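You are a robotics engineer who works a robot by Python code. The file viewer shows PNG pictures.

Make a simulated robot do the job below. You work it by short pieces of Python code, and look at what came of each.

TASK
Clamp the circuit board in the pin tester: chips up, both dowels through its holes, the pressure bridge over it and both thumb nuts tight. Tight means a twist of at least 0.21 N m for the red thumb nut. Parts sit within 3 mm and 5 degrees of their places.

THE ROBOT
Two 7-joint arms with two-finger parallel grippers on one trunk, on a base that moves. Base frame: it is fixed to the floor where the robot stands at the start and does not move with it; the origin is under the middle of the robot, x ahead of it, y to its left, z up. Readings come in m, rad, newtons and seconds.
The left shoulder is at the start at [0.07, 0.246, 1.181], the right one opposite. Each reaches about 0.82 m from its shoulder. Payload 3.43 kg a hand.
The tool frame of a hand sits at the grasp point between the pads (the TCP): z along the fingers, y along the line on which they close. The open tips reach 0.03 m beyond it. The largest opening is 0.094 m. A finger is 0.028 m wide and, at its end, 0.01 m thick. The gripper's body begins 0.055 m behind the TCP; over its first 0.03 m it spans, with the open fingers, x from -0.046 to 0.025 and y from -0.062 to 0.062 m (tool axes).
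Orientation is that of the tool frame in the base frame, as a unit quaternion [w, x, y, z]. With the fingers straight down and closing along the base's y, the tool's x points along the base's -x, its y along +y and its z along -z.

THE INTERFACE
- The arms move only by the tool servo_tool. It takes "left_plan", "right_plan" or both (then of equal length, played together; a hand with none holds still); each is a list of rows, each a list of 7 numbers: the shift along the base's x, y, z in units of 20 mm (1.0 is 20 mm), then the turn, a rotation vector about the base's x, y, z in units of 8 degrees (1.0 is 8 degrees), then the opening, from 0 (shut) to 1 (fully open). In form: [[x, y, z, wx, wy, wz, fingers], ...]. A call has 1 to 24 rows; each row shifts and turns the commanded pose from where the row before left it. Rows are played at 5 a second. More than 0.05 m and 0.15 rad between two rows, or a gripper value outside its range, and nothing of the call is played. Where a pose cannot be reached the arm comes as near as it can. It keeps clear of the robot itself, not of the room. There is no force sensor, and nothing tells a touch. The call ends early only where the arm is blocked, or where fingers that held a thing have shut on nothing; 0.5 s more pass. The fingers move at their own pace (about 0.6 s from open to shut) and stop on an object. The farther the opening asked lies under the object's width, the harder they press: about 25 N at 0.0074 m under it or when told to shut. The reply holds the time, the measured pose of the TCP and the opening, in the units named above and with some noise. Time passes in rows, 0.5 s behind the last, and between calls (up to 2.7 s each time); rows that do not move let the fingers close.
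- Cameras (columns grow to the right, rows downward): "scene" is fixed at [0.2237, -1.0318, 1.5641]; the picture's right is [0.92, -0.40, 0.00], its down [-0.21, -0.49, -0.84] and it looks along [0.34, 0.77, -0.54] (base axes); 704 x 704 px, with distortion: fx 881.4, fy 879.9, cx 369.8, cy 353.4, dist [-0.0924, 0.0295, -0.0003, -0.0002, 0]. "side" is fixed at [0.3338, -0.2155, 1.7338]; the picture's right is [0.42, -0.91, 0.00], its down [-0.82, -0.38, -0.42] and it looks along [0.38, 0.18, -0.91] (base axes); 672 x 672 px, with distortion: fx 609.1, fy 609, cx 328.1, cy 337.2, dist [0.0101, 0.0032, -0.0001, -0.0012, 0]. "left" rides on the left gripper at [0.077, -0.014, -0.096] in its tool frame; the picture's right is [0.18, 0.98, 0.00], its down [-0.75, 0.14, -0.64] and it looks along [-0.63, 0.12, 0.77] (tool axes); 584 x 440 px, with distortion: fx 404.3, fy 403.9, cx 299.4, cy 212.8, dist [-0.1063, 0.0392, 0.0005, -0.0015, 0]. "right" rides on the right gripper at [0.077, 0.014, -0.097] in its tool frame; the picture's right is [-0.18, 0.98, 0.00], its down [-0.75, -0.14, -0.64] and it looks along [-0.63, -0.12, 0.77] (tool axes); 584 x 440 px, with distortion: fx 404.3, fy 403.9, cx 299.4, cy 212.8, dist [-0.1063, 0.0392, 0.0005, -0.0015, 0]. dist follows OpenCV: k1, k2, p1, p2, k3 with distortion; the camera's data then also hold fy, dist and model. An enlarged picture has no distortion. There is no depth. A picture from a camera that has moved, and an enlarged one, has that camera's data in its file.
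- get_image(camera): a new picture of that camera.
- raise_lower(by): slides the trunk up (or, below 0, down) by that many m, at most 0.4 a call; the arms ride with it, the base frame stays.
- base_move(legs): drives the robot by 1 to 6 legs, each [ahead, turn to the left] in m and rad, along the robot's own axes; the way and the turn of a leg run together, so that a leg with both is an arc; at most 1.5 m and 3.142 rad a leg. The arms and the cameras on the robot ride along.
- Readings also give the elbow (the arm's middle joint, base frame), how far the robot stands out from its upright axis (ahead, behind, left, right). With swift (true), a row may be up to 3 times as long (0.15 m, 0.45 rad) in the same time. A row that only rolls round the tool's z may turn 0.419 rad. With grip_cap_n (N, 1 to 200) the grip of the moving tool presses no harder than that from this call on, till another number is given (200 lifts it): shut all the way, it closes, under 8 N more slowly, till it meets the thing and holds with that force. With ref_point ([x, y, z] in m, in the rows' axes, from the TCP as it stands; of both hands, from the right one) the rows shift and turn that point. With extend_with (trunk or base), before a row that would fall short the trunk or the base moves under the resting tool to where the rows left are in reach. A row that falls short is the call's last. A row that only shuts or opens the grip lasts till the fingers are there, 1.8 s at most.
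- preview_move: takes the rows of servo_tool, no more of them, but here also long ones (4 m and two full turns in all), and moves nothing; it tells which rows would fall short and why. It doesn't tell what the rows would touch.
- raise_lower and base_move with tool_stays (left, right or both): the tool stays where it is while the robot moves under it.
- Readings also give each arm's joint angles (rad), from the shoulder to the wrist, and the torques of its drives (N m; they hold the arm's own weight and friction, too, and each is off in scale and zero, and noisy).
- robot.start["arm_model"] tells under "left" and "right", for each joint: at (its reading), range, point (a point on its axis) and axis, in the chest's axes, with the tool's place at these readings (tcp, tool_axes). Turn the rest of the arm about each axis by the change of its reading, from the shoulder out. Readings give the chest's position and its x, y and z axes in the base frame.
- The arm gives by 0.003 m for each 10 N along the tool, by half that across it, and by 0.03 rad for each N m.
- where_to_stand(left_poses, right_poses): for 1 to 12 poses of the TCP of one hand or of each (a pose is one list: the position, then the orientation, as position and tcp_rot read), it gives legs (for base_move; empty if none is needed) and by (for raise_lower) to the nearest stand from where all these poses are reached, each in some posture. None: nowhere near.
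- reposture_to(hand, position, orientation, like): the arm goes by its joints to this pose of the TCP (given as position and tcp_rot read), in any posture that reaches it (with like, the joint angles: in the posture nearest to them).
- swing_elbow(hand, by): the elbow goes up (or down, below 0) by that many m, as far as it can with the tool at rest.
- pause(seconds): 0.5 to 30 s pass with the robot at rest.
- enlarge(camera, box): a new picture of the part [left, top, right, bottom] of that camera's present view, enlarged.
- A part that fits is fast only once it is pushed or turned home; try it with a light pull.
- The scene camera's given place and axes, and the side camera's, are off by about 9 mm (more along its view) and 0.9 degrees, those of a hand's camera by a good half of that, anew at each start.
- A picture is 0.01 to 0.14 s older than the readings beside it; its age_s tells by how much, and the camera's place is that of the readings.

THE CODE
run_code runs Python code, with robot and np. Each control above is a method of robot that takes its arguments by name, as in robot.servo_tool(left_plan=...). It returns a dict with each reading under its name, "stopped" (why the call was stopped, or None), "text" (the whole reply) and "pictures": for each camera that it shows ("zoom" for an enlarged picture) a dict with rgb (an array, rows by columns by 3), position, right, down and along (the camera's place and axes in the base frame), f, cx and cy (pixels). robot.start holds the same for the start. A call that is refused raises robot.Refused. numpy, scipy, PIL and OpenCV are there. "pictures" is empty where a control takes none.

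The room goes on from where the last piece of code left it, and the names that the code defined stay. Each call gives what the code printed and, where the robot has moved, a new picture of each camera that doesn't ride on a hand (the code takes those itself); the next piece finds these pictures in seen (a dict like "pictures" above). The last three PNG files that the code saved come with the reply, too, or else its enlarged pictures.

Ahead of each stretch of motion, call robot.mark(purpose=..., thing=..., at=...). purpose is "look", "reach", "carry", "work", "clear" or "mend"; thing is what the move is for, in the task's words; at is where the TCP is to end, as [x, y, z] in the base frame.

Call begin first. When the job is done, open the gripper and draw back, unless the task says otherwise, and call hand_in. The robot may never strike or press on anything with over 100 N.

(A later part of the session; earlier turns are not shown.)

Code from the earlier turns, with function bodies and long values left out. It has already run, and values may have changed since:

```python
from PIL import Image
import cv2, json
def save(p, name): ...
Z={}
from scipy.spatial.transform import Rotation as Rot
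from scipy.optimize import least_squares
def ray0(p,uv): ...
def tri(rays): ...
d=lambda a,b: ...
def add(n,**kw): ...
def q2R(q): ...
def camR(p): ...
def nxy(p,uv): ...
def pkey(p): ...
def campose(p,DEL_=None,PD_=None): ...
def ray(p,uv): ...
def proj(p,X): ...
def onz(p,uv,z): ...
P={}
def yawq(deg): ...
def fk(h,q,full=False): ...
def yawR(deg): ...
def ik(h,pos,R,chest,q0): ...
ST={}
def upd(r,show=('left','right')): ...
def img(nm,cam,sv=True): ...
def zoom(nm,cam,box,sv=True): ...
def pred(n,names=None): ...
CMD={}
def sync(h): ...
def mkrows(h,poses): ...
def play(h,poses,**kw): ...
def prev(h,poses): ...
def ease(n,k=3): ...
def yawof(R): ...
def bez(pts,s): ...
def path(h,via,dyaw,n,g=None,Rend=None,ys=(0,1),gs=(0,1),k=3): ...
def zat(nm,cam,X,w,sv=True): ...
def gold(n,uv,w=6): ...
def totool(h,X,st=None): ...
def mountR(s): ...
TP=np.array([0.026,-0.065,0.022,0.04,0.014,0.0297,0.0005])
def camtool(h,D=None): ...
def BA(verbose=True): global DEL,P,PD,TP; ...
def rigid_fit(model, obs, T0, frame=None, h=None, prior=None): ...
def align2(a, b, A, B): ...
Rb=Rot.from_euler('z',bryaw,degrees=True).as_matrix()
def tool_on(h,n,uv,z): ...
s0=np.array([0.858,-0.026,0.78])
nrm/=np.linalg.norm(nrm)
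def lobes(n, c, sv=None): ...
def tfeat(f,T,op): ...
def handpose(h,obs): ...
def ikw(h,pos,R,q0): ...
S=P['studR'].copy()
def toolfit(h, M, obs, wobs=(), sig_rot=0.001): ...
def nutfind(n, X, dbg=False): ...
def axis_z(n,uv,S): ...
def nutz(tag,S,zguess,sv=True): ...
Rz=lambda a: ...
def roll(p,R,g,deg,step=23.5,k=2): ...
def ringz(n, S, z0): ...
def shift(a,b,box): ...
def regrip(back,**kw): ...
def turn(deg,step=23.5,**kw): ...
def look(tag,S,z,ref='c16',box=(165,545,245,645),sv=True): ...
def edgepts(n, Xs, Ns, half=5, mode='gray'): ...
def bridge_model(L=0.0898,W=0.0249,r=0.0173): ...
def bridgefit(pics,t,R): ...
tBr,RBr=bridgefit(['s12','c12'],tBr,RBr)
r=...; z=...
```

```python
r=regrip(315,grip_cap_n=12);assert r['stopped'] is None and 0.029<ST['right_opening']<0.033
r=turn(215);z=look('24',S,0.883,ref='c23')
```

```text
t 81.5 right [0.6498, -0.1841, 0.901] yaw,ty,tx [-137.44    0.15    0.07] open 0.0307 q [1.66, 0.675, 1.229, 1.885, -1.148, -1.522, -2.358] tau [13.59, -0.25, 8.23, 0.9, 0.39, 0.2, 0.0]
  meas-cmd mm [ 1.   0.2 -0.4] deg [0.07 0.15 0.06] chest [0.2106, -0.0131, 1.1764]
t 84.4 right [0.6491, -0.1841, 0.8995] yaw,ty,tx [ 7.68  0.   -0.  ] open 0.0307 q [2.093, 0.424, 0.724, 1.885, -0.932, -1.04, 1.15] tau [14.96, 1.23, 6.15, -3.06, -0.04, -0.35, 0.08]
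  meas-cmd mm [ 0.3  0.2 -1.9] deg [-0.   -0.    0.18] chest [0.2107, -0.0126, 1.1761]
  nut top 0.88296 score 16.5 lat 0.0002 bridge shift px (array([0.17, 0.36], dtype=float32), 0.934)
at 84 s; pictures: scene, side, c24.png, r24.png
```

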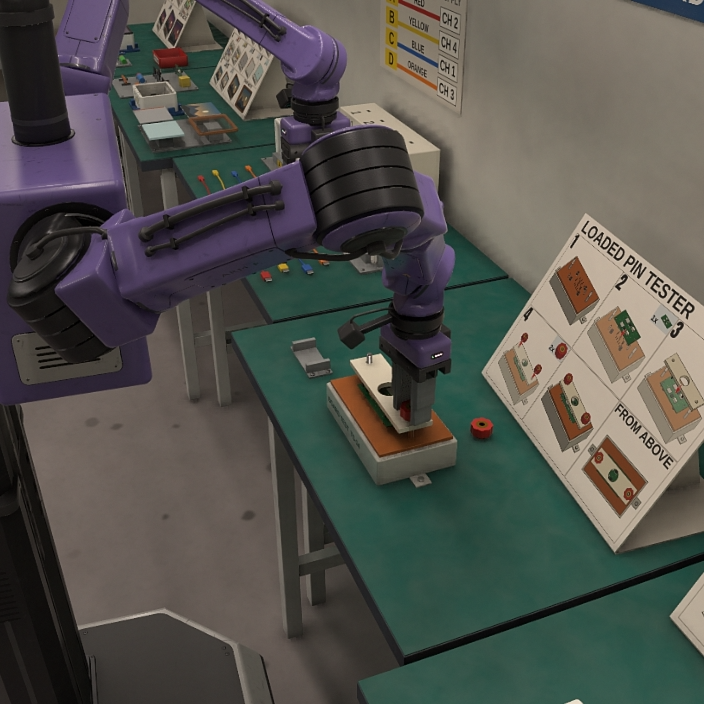

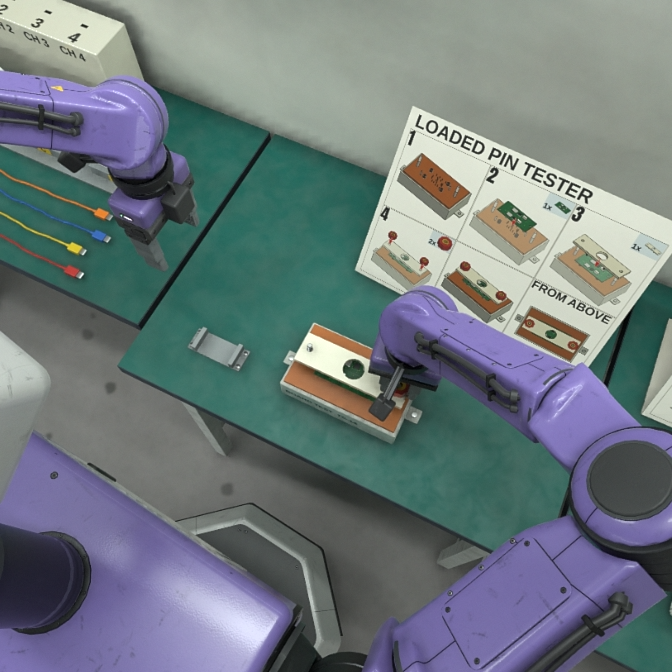

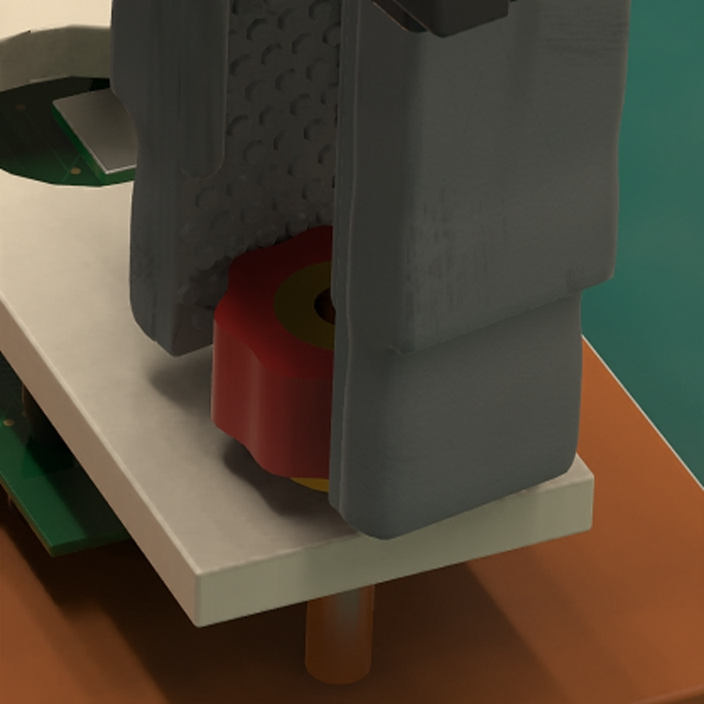

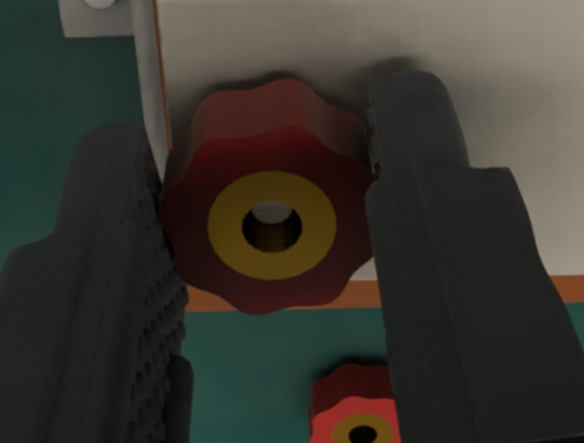

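```python
def edge_y(n,p0,p1,half=7):
    a=cv2.GaussianBlur(Z[n]['rgb'][...,1].astype(np.float32),(0,0),0.7);out=[]
    for s in np.linspace(0,1,40):
        x,y=np.array(p0)*(1-s)+np.array(p1)*s;t=np.arange(-half,half+.01,0.25).astype(np.float32)
        v=cv2.remap(a,np.full((1,len(t)),x,np.float32),(y+t)[None].astype(np.float32),cv2.INTER_CUBIC)[0];out.append(v)
    gr=np.abs(np.gradient(np.mean(out,0)));i=int(np.clip(gr.argmax(),5,len(t)-6));w=gr[i-5:i+6];return round(float(w@t[i-5:i+6]/w.sum()),2)
def lobe_in_hand(n,nz=0.0172):
    # angle of the nut's lobes about the tool's axis, from the far outline of its top
    a=cv2.GaussianBlur(Z[n]['rgb'].astype(np.float32),(0,0),1.0);o,C=camtool('right')
    b=a;m=((b[...,1]>0.52*b[...,0])&(b[...,1]<0.92*b[...,0])&(b[...,2]<0.55*b[...,1])).astype(np.uint8);yy,xx=np.mgrid[:m.shape[0],:m.shape[1]];m&=(np.hypot(xx-272,yy-228)<85)
    cs,_=cv2.findContours(m,cv2.RETR_EXTERNAL,cv2.CHAIN_APPROX_NONE);(x,y),_,_=cv2.fitEllipse(max(cs,key=cv2.contourArea));c=tool_on('right',n,(x+.5,y+1.5),nz)
    th=np.radians(np.arange(128,228,1.0));rr=np.arange(0.0125,0.018,0.00005);X=c+np.stack([np.outer(np.cos(th),rr),np.outer(np.sin(th),rr),np.zeros((len(th),len(rr)))],-1);q=(X-o)@C
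    s=cv2.remap(a[...,1]/(a[...,0]+1),(Z[n]['f']*q[...,0]/q[...,2]+Z[n]['cx']-0.5).astype(np.float32),(Z[n]['f']*q[...,1]/q[...,2]+Z[n]['cy']-0.5).astype(np.float32),cv2.INTER_LINEAR)
    r=rr[np.argmax(s>np.median(s[:,:15],1)[:,None]+0.11,1)];A=np.stack([np.ones_like(th),np.sin(th),np.cos(8*th),np.sin(8*th)],1);k=np.linalg.lstsq(A,r,rcond=None)[0]
    return round(float(np.degrees(np.arctan2(-k[3],-k[2]))/8),1),round(float(np.std(A@k-r)*1000),2),np.round(c*1000,1)
for n in ['16','18','19','21','22','23','24']:print(n,edge_y('c'+n,(215,622),(290,604)),edge_y('c'+n,(500,551),(580,531)),lobe_in_hand('r'+n))
r=turn(50,15);z=look('25',S,0.883,ref='c23');n='25';print(n,edge_y('c'+n,(215,622),(290,604)),edge_y('c'+n,(500,551),(580,531)),lobe_in_hand('r'+n))
```

```text
16 -0.48 -0.24 (-0.1, 0.03, array([ 0.3,  0.2, 17.2]))
18 -0.48 -0.05 (-0.1, 0.03, array([ 0.3,  0.2, 17.2]))
19 -0.31 -0.05 (-0.2, 0.05, array([ 0.3,  0.2, 17.2]))
21 -0.32 -0.05 (-0.7, 0.03, array([-1.8, -0.1, 17.2]))
22 -0.32 -0.05 (-0.5, 0.04, array([-1.2, -0. , 17.2]))
23 -0.31 -0.05 (-0.7, 0.03, array([ 0.1,  0.2, 17.2]))
24 0.5 0.95 (-0.3, 0.19, array([ 0.2,  0.2, 17.2]))
t 85.9 right [0.6491, -0.1843, 0.8993] yaw,ty,tx [-42.31   0.    -0.  ] open 0.0307 q [2.213, 0.274, 0.571, 1.887, -0.773, -0.866, 1.874] tau [14.63, 0.42, 5.63, -2.71, 0.43, 0.13, 0.09]
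  meas-cmd mm [ 0.3 -0.  -2.1] deg [-0.   -0.    0.19] chest [0.21, -0.0121, 1.1756]
  nut top 0.88596 score 0.0 lat 0.0006 bridge shift px (array([1.62, 3.43], dtype=float32), 0.974)
25 3.21 3.0 (-0.8, 0.03, array([ 0.3,  0.2, 17.2]))
at 86 s; pictures: scene, side, c25.png, r25.png
```

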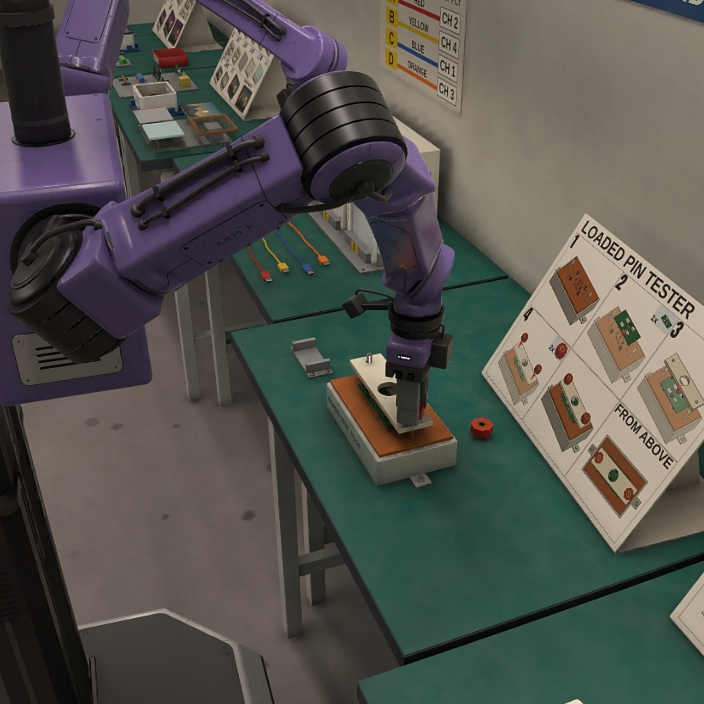

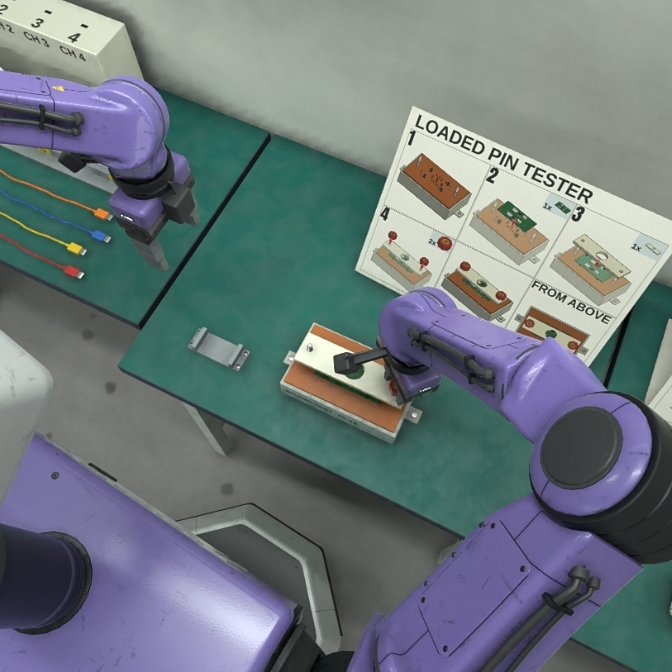

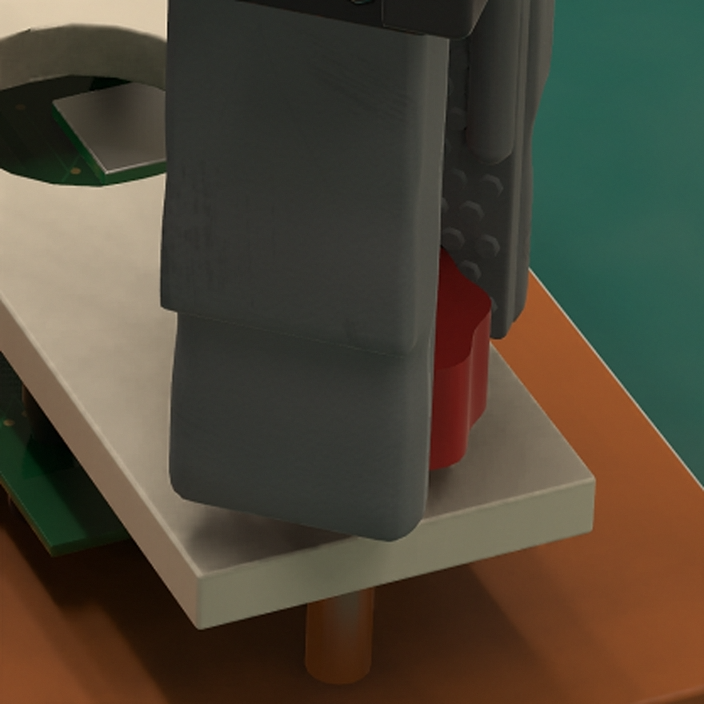

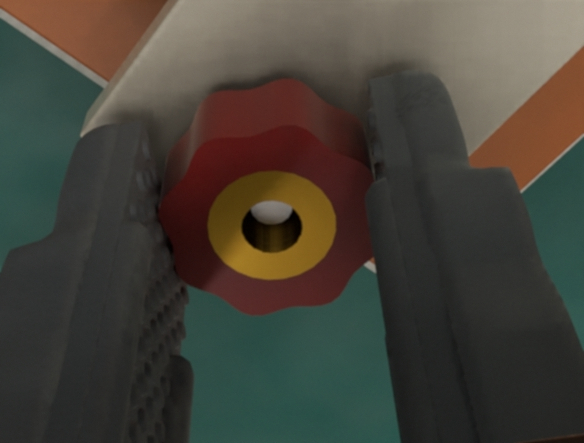

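```python
r=turn(-55,18);z=look('26',S,0.883,ref='c24');n='26';print(n,edge_y('c'+n,(215,622),(290,604)),edge_y('c'+n,(500,551),(580,531)),lobe_in_hand('r'+n))
zat('c26w','scene',[0.651,-0.109,0.86],130);print(shift('c23w','c26w',(125,175,190,240)))
zat('c26n','scene',P['nut1'],60,False);print(lobes('c26n',P['nut1']))
```

```text
t 88.1 right [0.6491, -0.1841, 0.8995] yaw,ty,tx [12.52 -0.13 -0.1 ] open 0.0307 q [2.08, 0.433, 0.738, 1.885, -0.948, -1.056, 1.082] tau [16.3, 0.86, 7.65, -3.5, -0.13, 0.03, 0.03]
  meas-cmd mm [ 0.3  0.2 -1.9] deg [-0.1  -0.13  0.02] chest [0.2095, -0.0118, 1.176]
  nut top 0.88296 score 18.0 lat 0.0002 bridge shift px (array([ 0.09, -0.17], dtype=float32), 0.998)
26 0.28 0.7 (-0.1, 0.19, array([ 0.3,  0.2, 17.2]))
(array([-0.18, -0.28], dtype=float32), 0.998)
{'r': np.float64(0.015099999999999973), 'dc': array([-0.0002, -0.0004]), 'amp': np.float64(0.0007375690314619499), 'lobe': np.float64(14.310284915524116), 'rms': np.float64(0.00010366621589114338)}
at 88 s; pictures: scene, side, c26.png, r26.png, c26w.png
```

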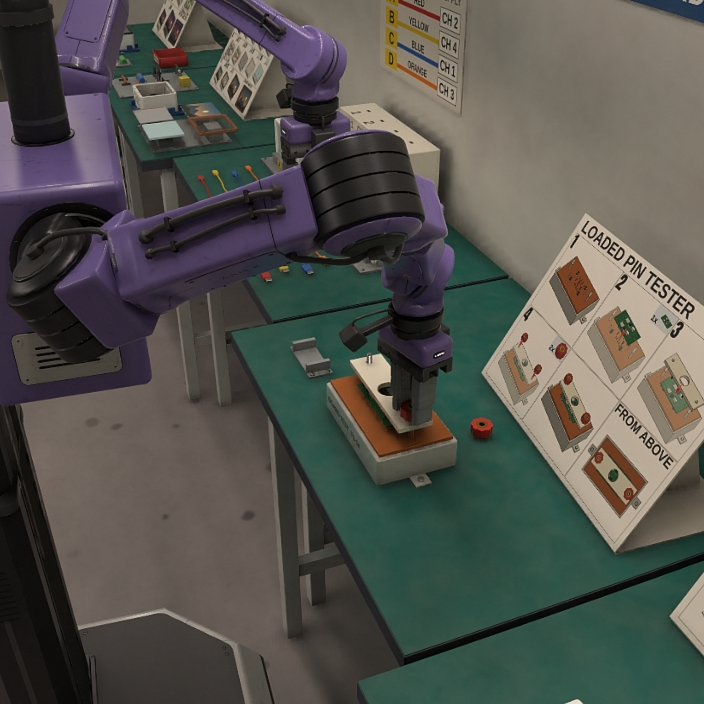

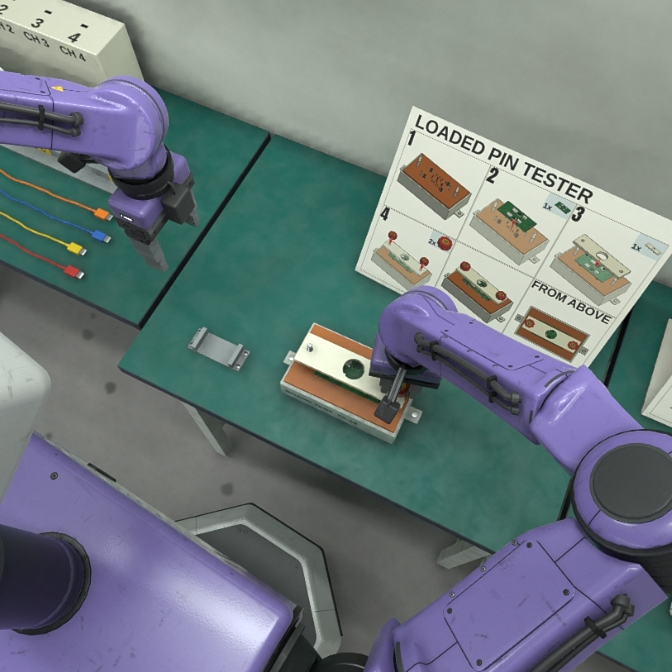

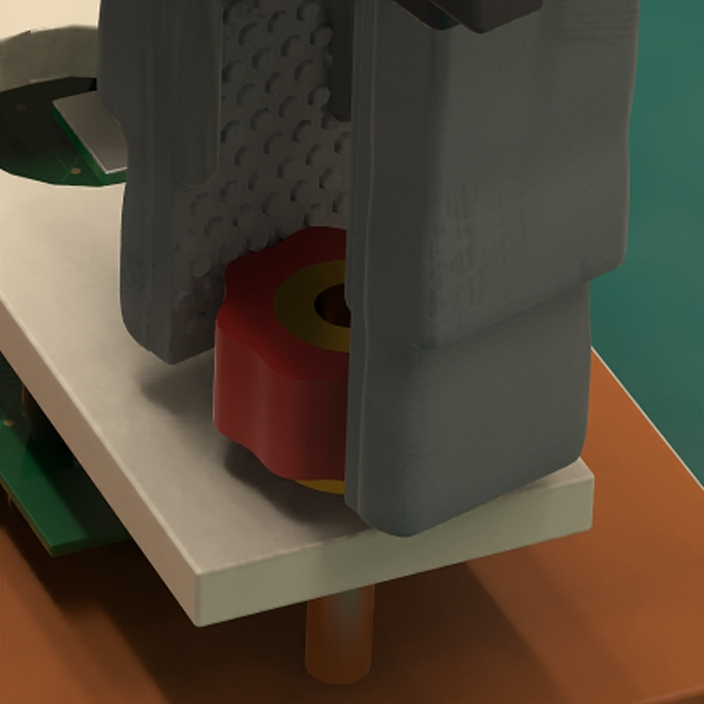

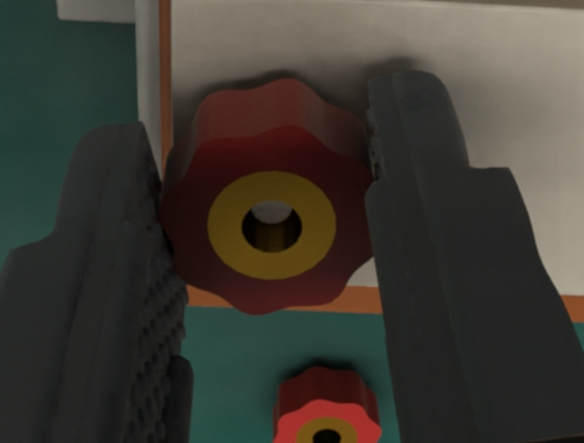

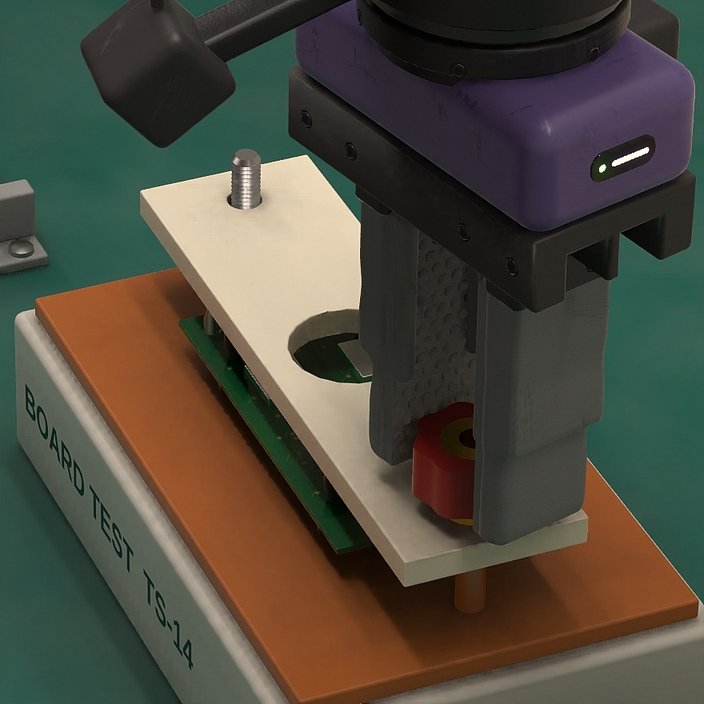

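```python
YA=yawof(CMD['right'][1]);PA=CMD['right'][0].copy()
p,R,g=CMD['right']
robot.mark(purpose='clear',thing='thumb nut',at=(p+[0,0,0.022]).tolist())
play('right',[(p,R,0.5)]+[(p+[0,0,z],R,0.5) for z in(0.008,0.022)])
CMD['right'][0]=CMD['right'][0]+[0.0004,0.0002,-0.0006]
p,R,g=CMD['right'];n1=P['nut1'].copy();hv=np.array([n1[0],n1[1],0.85])
robot.mark(purpose='reach',thing='thumb nut',at=[float(n1[0]),float(n1[1]),0.818])
pl=path('right',[p+[0.02,0,0.025],hv+[0,0,0.1],hv+[0,0,0.05],hv],126.8-yawof(R),16,g=0.5)
prev('right',pl);play('right',pl)
zat('r27','right',n1,130);zat('s27','side',n1+[0,0,0.04],100);zat('c27','scene',n1+[0,0,0.06],130);pred('r27');pred('s27',['nut1']);pred('c27',['nut1'])
Rt=q2R(ST['right_tcp_rot']);tt=np.array(ST['right_position'])
for f in ['b+2','b+1','b-2','s+2','s+1','s-1','s-2']:
    X=tt+Rt@tfeat(f,TP,ST['right_opening']);print(f,proj('c27',X),proj('s27',X))
```

```text
t 89.5 right [0.6491, -0.184, 0.9233] yaw,ty,tx [12.52 -0.13 -0.1 ] open 0.0469 q [2.138, 0.449, 0.75, 1.906, -0.887, -1.096, 1.073] tau [14.07, 0.55, 6.89, -3.21, 0.14, -0.05, -0.03]
  meas-cmd mm [ 0.3  0.3 -0.1] deg [-0.1  -0.13  0.02] chest [0.2107, -0.0114, 1.1768]
16 rows max step 0.014051376778494365 0.14777121000218701
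every row is in reach
t 93.3 right [0.7759, -0.162, 0.8499] yaw,ty,tx [126.77  -0.05   0.1 ] open 0.0469 q [1.557, 0.288, 1.169, 1.185, -1.025, -1.407, -1.059] tau [18.11, -0.49, 6.88, -1.02, -0.08, 0.07, 0.05]
  meas-cmd mm [ 0.9  1.  -0.1] deg [ 0.1  -0.05 -0.03] chest [0.2108, -0.0114, 1.1765]
r27 {'nut1': (291.1, 224.8)}
s27 {'nut1': (316.2, 402.9)}
c27 {'nut1': (334.2, 535.2)}
b+2 [217.0935 225.6245] [317.9065 363.7015]
b+1 [246.2834 192.3004] [296.9682 292.9033]
b-2 [341.7334  83.3318] [227.6004  58.3521]
s+2 [396.2733 279.9383] [530.0106 322.5952]
s+1 [423.9881 245.4526] [507.5225 252.4396]
s-1 [488.815  164.7883] [454.3426  86.5355]
s-2 [514.5431 132.7748] [433.0089  19.9813]
at 93 s; pictures: scene, side, r27.png, s27.png, c27.png
```

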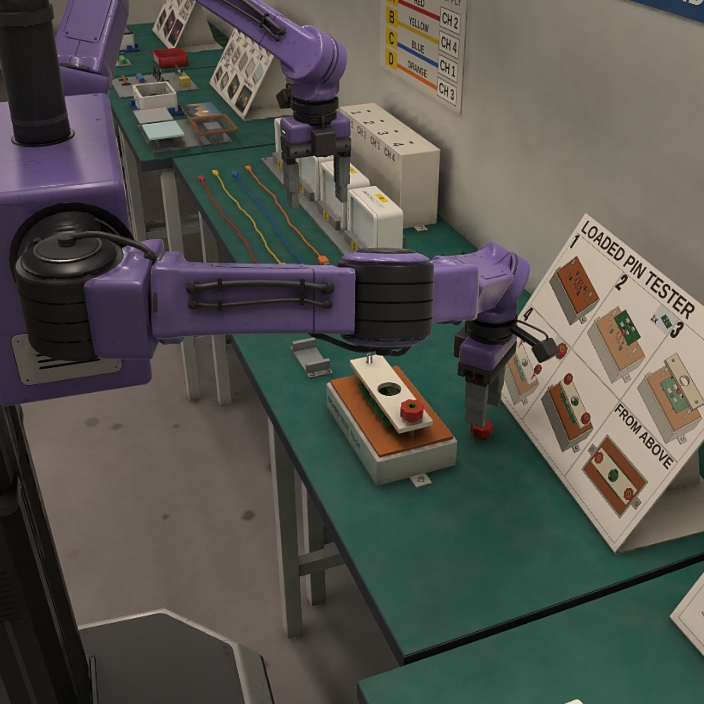

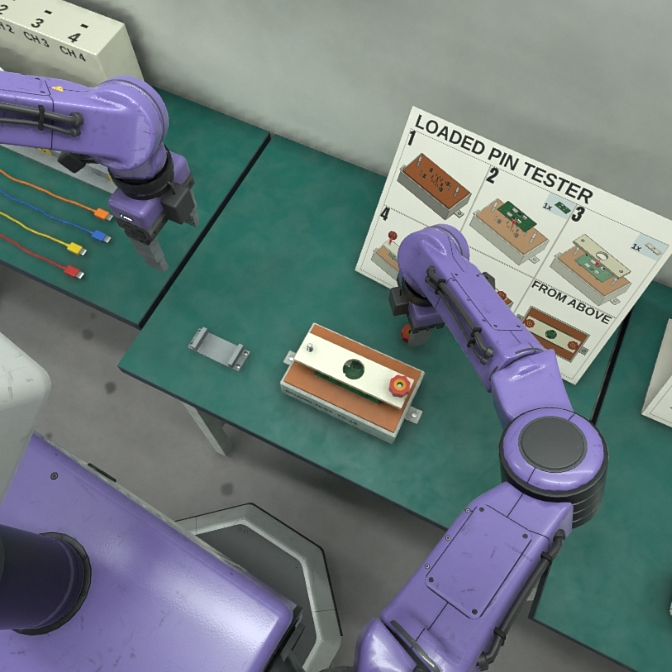

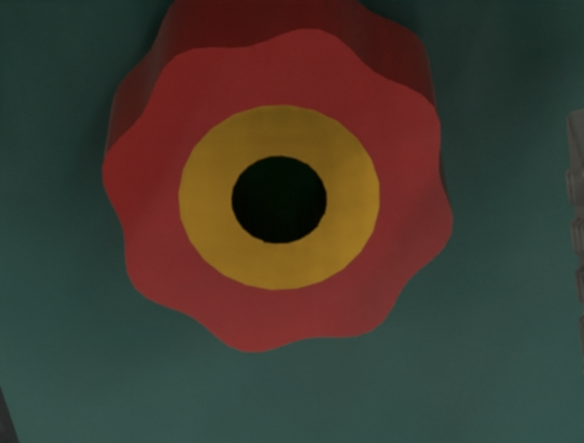

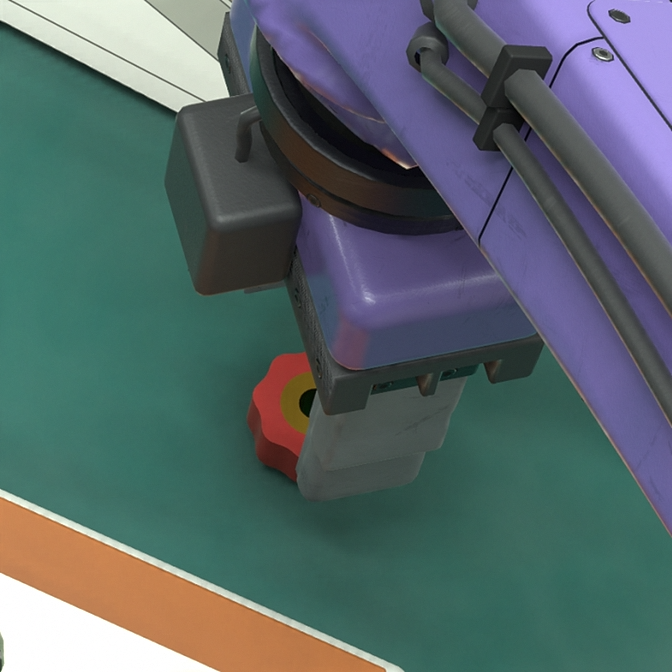

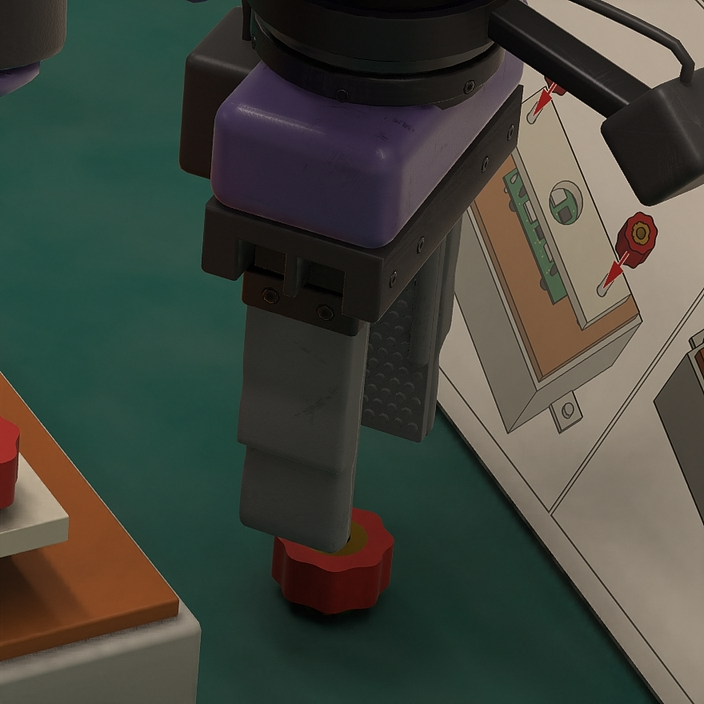

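```python
th,Rh,e=toolfit('right',{},[('c27','s+2',(393,279)),('c27','s+1',(421,244.5)),('c27','s-1',(485.5,164)),('c27','s-2',(511.5,132.5)),('s27','b+2',(319,368)),('s27','b+1',(298,297)),('s27','b-2',(229,62))],[('r27',n1,(279.5,200))]);print(th,e)
c=tool_on('right','r27',(279.5,200),th[2]-n1[2]);print('nut in tool',c,Rh.T@(n1-th))
d=Rh@c;assert np.linalg.norm(d[:2])<0.002
CMD['right'][0]=th.copy();gp=np.array([th[0]+d[0],th[1]+d[1],0.8178])
pl=path('right',[gp],0,4,g=0.46);pl+=[(gp,pl[-1][1],0.22)]
play('right',pl,grip_cap_n=20)
zoom('r28','right',[190,70,430,251]);print(lobe_in_hand('r28'))
SL=P['studL'].copy();p,R,g=CMD['right'];Y=238;nt=np.array([0.0002,0.0001,0.0172]);hv=SL+[0,0,0.025]-yawR(Y)@nt
pl=path('right',[p+[0,0,0.14],hv+[0.02,-0.02,0.04],hv+[0,0,0.035],hv],Y-yawof(R),17,ys=(0.03,0.96))
q=ST['right_joint angles']
for pp,RR_,g in pl:
    q,_=ikw('right',pp,RR_,q);cam=pp+RR_@[0.1,0.014,-0.1];print(pp,np.round(q,2),round((cam-s0)@nrm,3))
prev('right',pl)
```

```text
[ 0.7746 -0.1626  0.8508] [ 0.3  0.5  0.   0.4  0.6  0.1  0.4 -0.6 -0.3 -0.1 -0.2 -0.1 -0.8 -0.1 -1.  -0.  -1.3 -0.6  0.9  0.  -0.3 -0. ]
nut in tool [0.0005 0.0003 0.0501] [ 0.0006 -0.      0.0501]
t 95.7 right [0.7763, -0.1635, 0.8179] yaw,ty,tx [126.77   0.    -0.  ] open 0.0307 q [1.501, 0.257, 1.143, 1.121, -1.052, -1.346, -1.103] tau [16.83, -0.58, 6.94, -1.72, -0.02, 0.08, -0.01]
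  meas-cmd mm [ 1.5 -0.4  0.1] deg [-0.    0.   -0.03] chest [0.2107, -0.0114, 1.1765]
(0.2, 0.03, array([ 0.2,  0.3, 17.2]))
[ 0.7747 -0.163   0.8224] [ 1.51  0.26  1.14  1.14 -1.05 -1.35 -1.09] 0.078
[ 0.7743 -0.1626  0.8332] [ 1.53  0.28  1.15  1.16 -1.04 -1.37 -1.14] 0.079
[ 0.7725 -0.1607  0.85  ] [ 1.55  0.3   1.18  1.2  -1.03 -1.41 -1.24] 0.08
[ 0.7689 -0.1569  0.8678] [ 1.58  0.31  1.2   1.25 -1.02 -1.45 -1.34] 0.084
[ 0.7635 -0.1511  0.8846] [ 1.6   0.33  1.22  1.29 -1.01 -1.49 -1.44] 0.09
[ 0.7562 -0.1434  0.8998] [ 1.62  0.34  1.25  1.34 -1.   -1.53 -1.53] 0.099
[ 0.7474 -0.134   0.9131] [ 1.64  0.35  1.27  1.39 -1.   -1.56 -1.62] 0.111
[ 0.7373 -0.1233  0.9243] [ 1.65  0.35  1.29  1.43 -0.99 -1.59 -1.71] 0.125
[ 0.7262 -0.1115  0.9334] [ 1.66  0.35  1.31  1.48 -0.99 -1.62 -1.79] 0.14
[ 0.7144 -0.0991  0.9404] [ 1.66  0.34  1.34  1.52 -0.98 -1.64 -1.88] 0.157
[ 0.7021 -0.0861  0.9454] [ 1.66  0.33  1.36  1.56 -0.99 -1.66 -1.96] 0.175
[ 0.6894 -0.0728  0.9482] [ 1.65  0.32  1.37  1.59 -0.99 -1.68 -2.05] 0.194
[ 0.6767 -0.0594  0.9484] [ 1.64  0.3   1.39  1.62 -1.   -1.69 -2.14] 0.214
[ 0.6641 -0.0463  0.9447] [ 1.62  0.28  1.4   1.65 -1.02 -1.7  -2.23] 0.232
[ 0.655  -0.0368  0.9344] [ 1.59  0.26  1.41  1.66 -1.05 -1.7  -2.33] 0.245
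[ 0.6529 -0.0346  0.9241] [ 1.56  0.26  1.41  1.66 -1.08 -1.68 -2.36] 0.245
[ 0.6527 -0.0345  0.9195] [ 1.56  0.25  1.4   1.65 -1.09 -1.68 -2.36] 0.243
17 rows max step 0.018545058782975212 0.14392333171803479
every row is in reach
at 96 s; pictures: scene, side, r28.png
```

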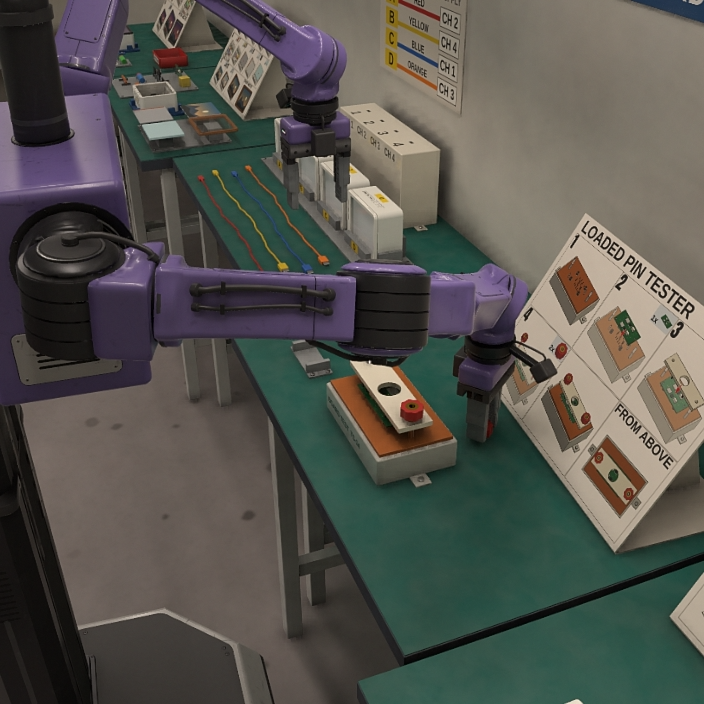

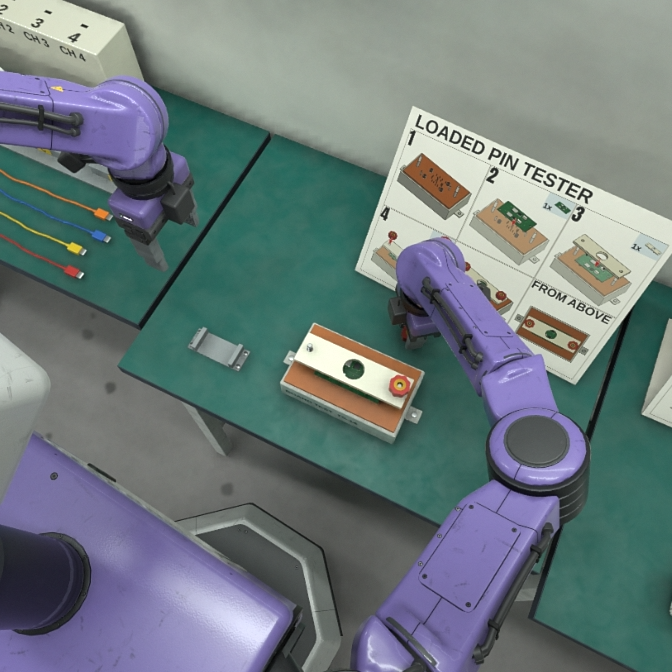

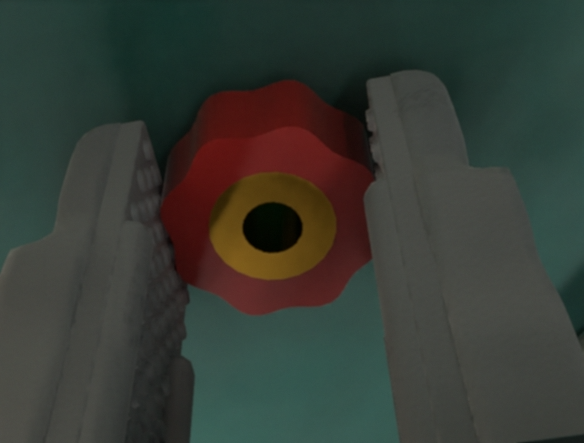

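```python
zat('l28','left',SL,98,False)
robot.mark(purpose='carry',thing='thumb nut',at=[float(hv[0]),float(hv[1]),0.905])
play('right',pl)
zoom('r29','right',[130,0,490,271]);zat('c29','scene',SL+[0,0,0.01],80);zat('s29','side',SL+[0,0,0.05],100);zat('l29','left',SL,98,False);pred('r29')
Rt=q2R(ST['right_tcp_rot']);tt=np.array(ST['right_position'])
for f in ['b+2','b+1','b-1','b-2']:
    X=tt+Rt@tfeat(f,TP,ST['right_opening']);print(f,proj('c29',X),proj('s29',X))
print('nut',proj('c29',tt+Rt@nt),proj('s29',tt+Rt@nt))
```

```text
t 99.6 right [0.6528, -0.034, 0.9181] yaw,ty,tx [-122.26   -0.11   -0.2 ] open 0.0307 q [1.543, 0.251, 1.417, 1.646, -1.096, -1.695, -2.354] tau [14.55, -0.09, 8.79, 0.45, -0.06, 0.09, 0.01]
  meas-cmd mm [ 0.1  0.5 -1.4] deg [-0.2  -0.11 -0.26] chest [0.2108, -0.0113, 1.1765]
r29 {'studL': (267.6, 210.8), 'dowL': (275.2, 268.5), 'dowR': (502.0, 390.4), 'pFL': (99.5, 203.0), 'rFL': (306.4, 274.9), 'rBL': (400.7, 206.5), 'scL': (191.0, 2.3), 'rFR': (418.2, 384.2), 'rBR': (506.5, 333.2), 'scR': (516.1, 375.4)}
b+2 [574.094  -64.5211] [549.4305 219.9293]
b+1 [461.274  -73.0208] [476.4125 262.7238]
b-1 [189.044 -93.53 ] [296.2226 368.3298]
b-2 [  77.6335 -101.9235] [220.8005 412.5332]
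nut [347.7188 278.5637] [335.6246 385.9703]
at 100 s; pictures: scene, side, r29.png, c29.png, s29.png
```

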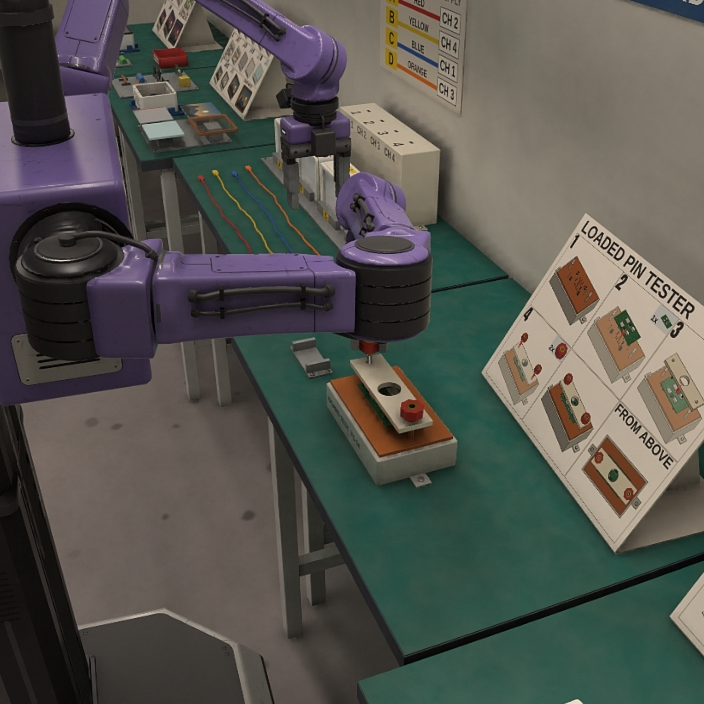

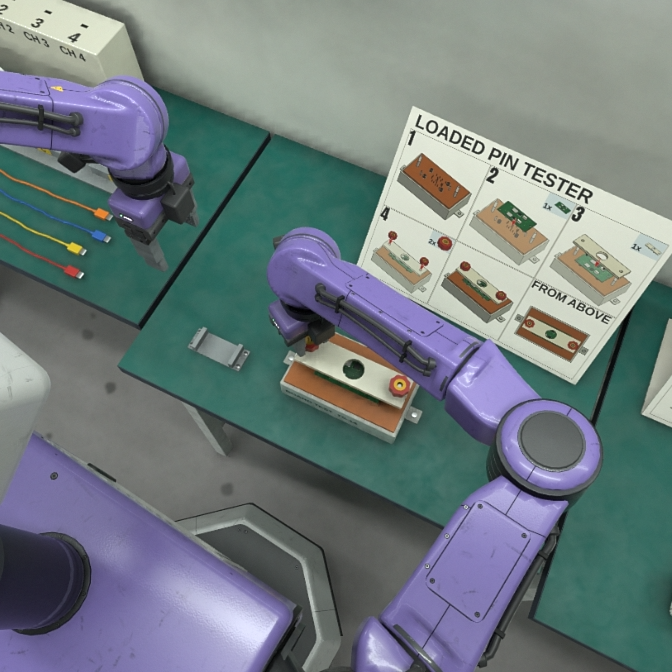

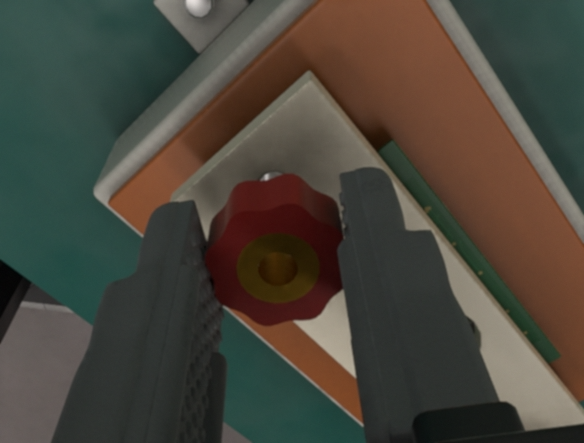

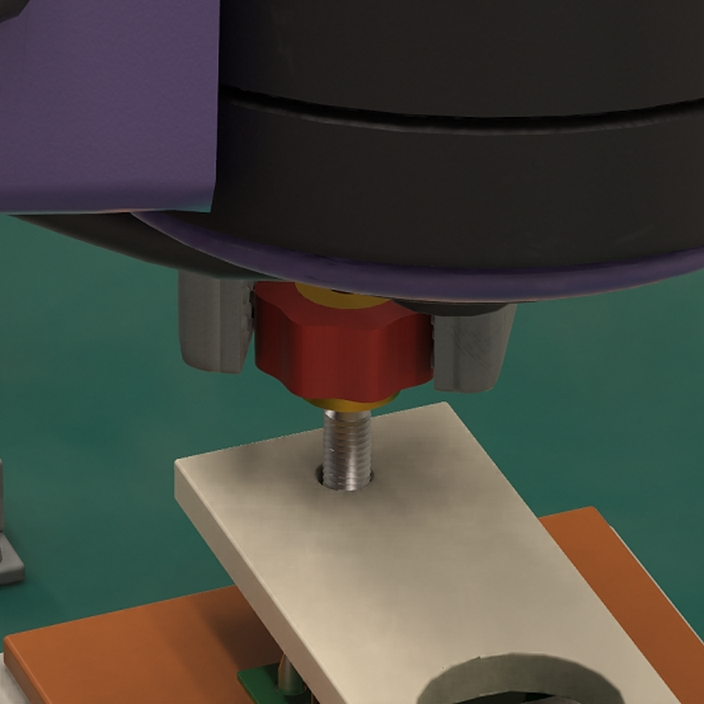

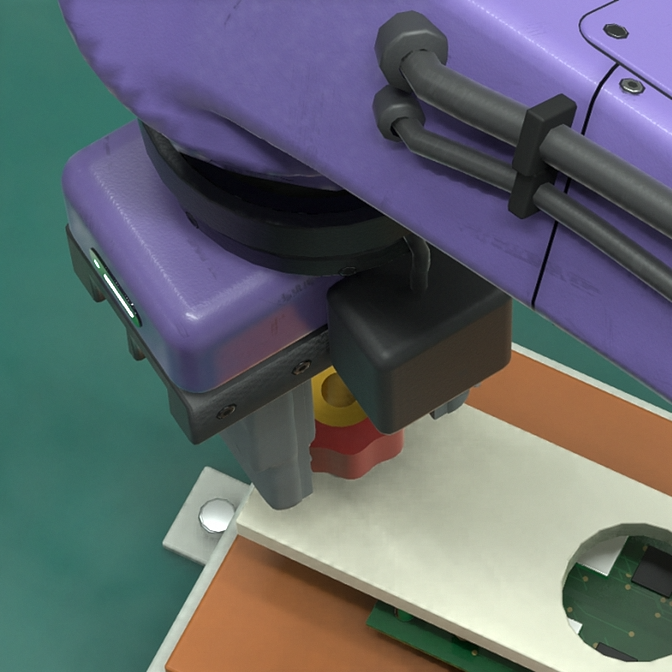

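```python
nt=tool_on('right','r29',(278,268.8),0.0172);print(nt)
th,Rh,e=toolfit('right',{'n':nt},[('s29','b-1',(302,367.5)),('s29','b-2',(226.5,411.5)),('s29','n',(339,388)),('c29','n',(345.5,280))],[('r29',P['scL'],(197,2))]);print(th,e)
print('nut bottom - stud',(th+Rh@(nt+[0,0,0.02])-SL)*1000)
zat('c29z','scene',SL+[0,0,0.01],50,False);zat('s29z','side',SL+[0,0,0.02],40,False)
def overlay(n,circles,out=None):
    a=np.ascontiguousarray(Z[n]['rgb']).copy()
    for c,r,col in circles:
        for t in np.radians(np.arange(0,360,12)):
            u=proj(n,c+r*np.array([np.cos(t),np.sin(t),0]))-0.5;cv2.circle(a,(int(round(u[0]*16)),int(round(u[1]*16))),16,col,-1,cv2.LINE_AA,4)
    Image.fromarray(a).save((out or n+'_o')+'.png')
N=th+Rh@nt
for n in ['c29z','s29z','l29']:overlay(n,[(N,0.009,(0,255,255)),(N,0.00425,(0,255,255)),(N-[0,0,0.02],0.009,(0,255,0)),(SL,0.004,(255,0,255)),(SL-[0,0,0.0143],0.004,(255,0,255))])
```

```text
[0.0002 0.0003 0.0172]
[ 0.6525 -0.0351  0.9189] [-1.5  1.9 -1.4  2.1  0.9 -0.6  3.1 -1.4 -0.4  0.8 -0.3 -1.1  0.8  0.3  2.5  0.4]
nut bottom - stud [-0.1219 -0.8276  4.3977]
at 100 s; pictures: c29z_o.png, s29z_o.png, l29_o.png
```

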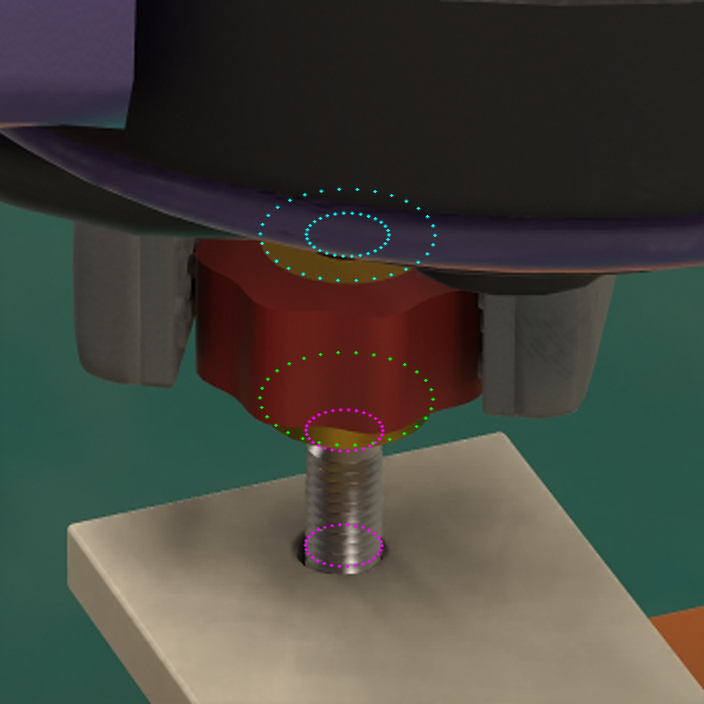

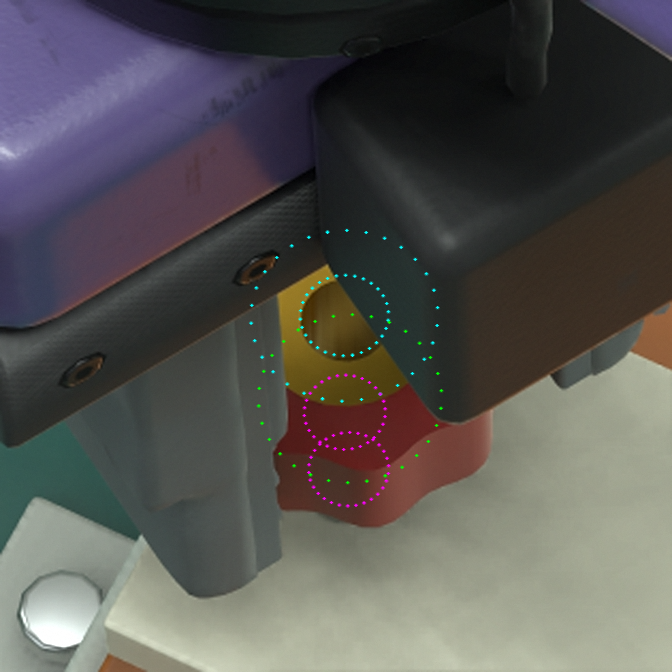

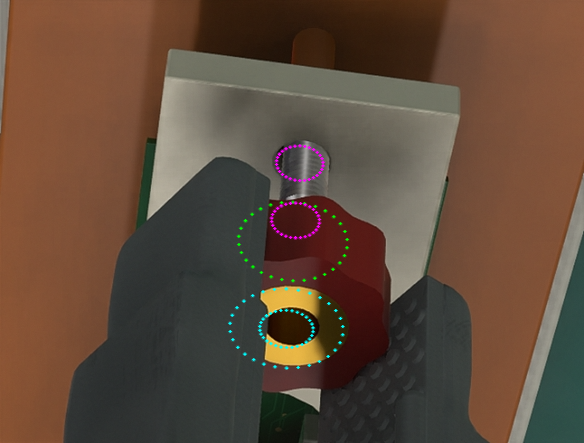

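```python
CMD['right'][0]=th.copy();p,R,g=CMD['right'];d=np.array([0.0003,0.0007,0])
pl=[(p+d+[0,0,-z],R,g) for z in [0.0012,0.0033,0.0055,0.0085,0.012,0.015,0.017]]
play('right',pl)
boxL=(60,470,160,560)
zat('c30','scene',SL,60);zoom('r30','right',[190,70,430,251]);zat('l30','left',SL,98);print(ringz('c30',SL,0.888),lobe_in_hand('r30'))
```

```text
t 101.3 right [0.653, -0.034, 0.9051] yaw,ty,tx [-121.69    0.1    -0.06] open 0.0307 q [1.52, 0.241, 1.401, 1.627, -1.127, -1.67, -2.377] tau [12.23, -0.53, 5.68, 0.67, -0.06, 0.35, 0.0]
  meas-cmd mm [0.2 0.4 3.2] deg [-0.06  0.1   0.31] chest [0.2086, -0.0121, 1.1771]
(np.float32(15.955248), np.float64(0.88788), np.float64(-9.999999999999972e-05), np.float64(0.5916666666666667)) (0.3, 0.08, array([ 0.2,  0.3, 17.2]))
at 101 s; pictures: scene, side, c30.png, r30.png, l30.png
```

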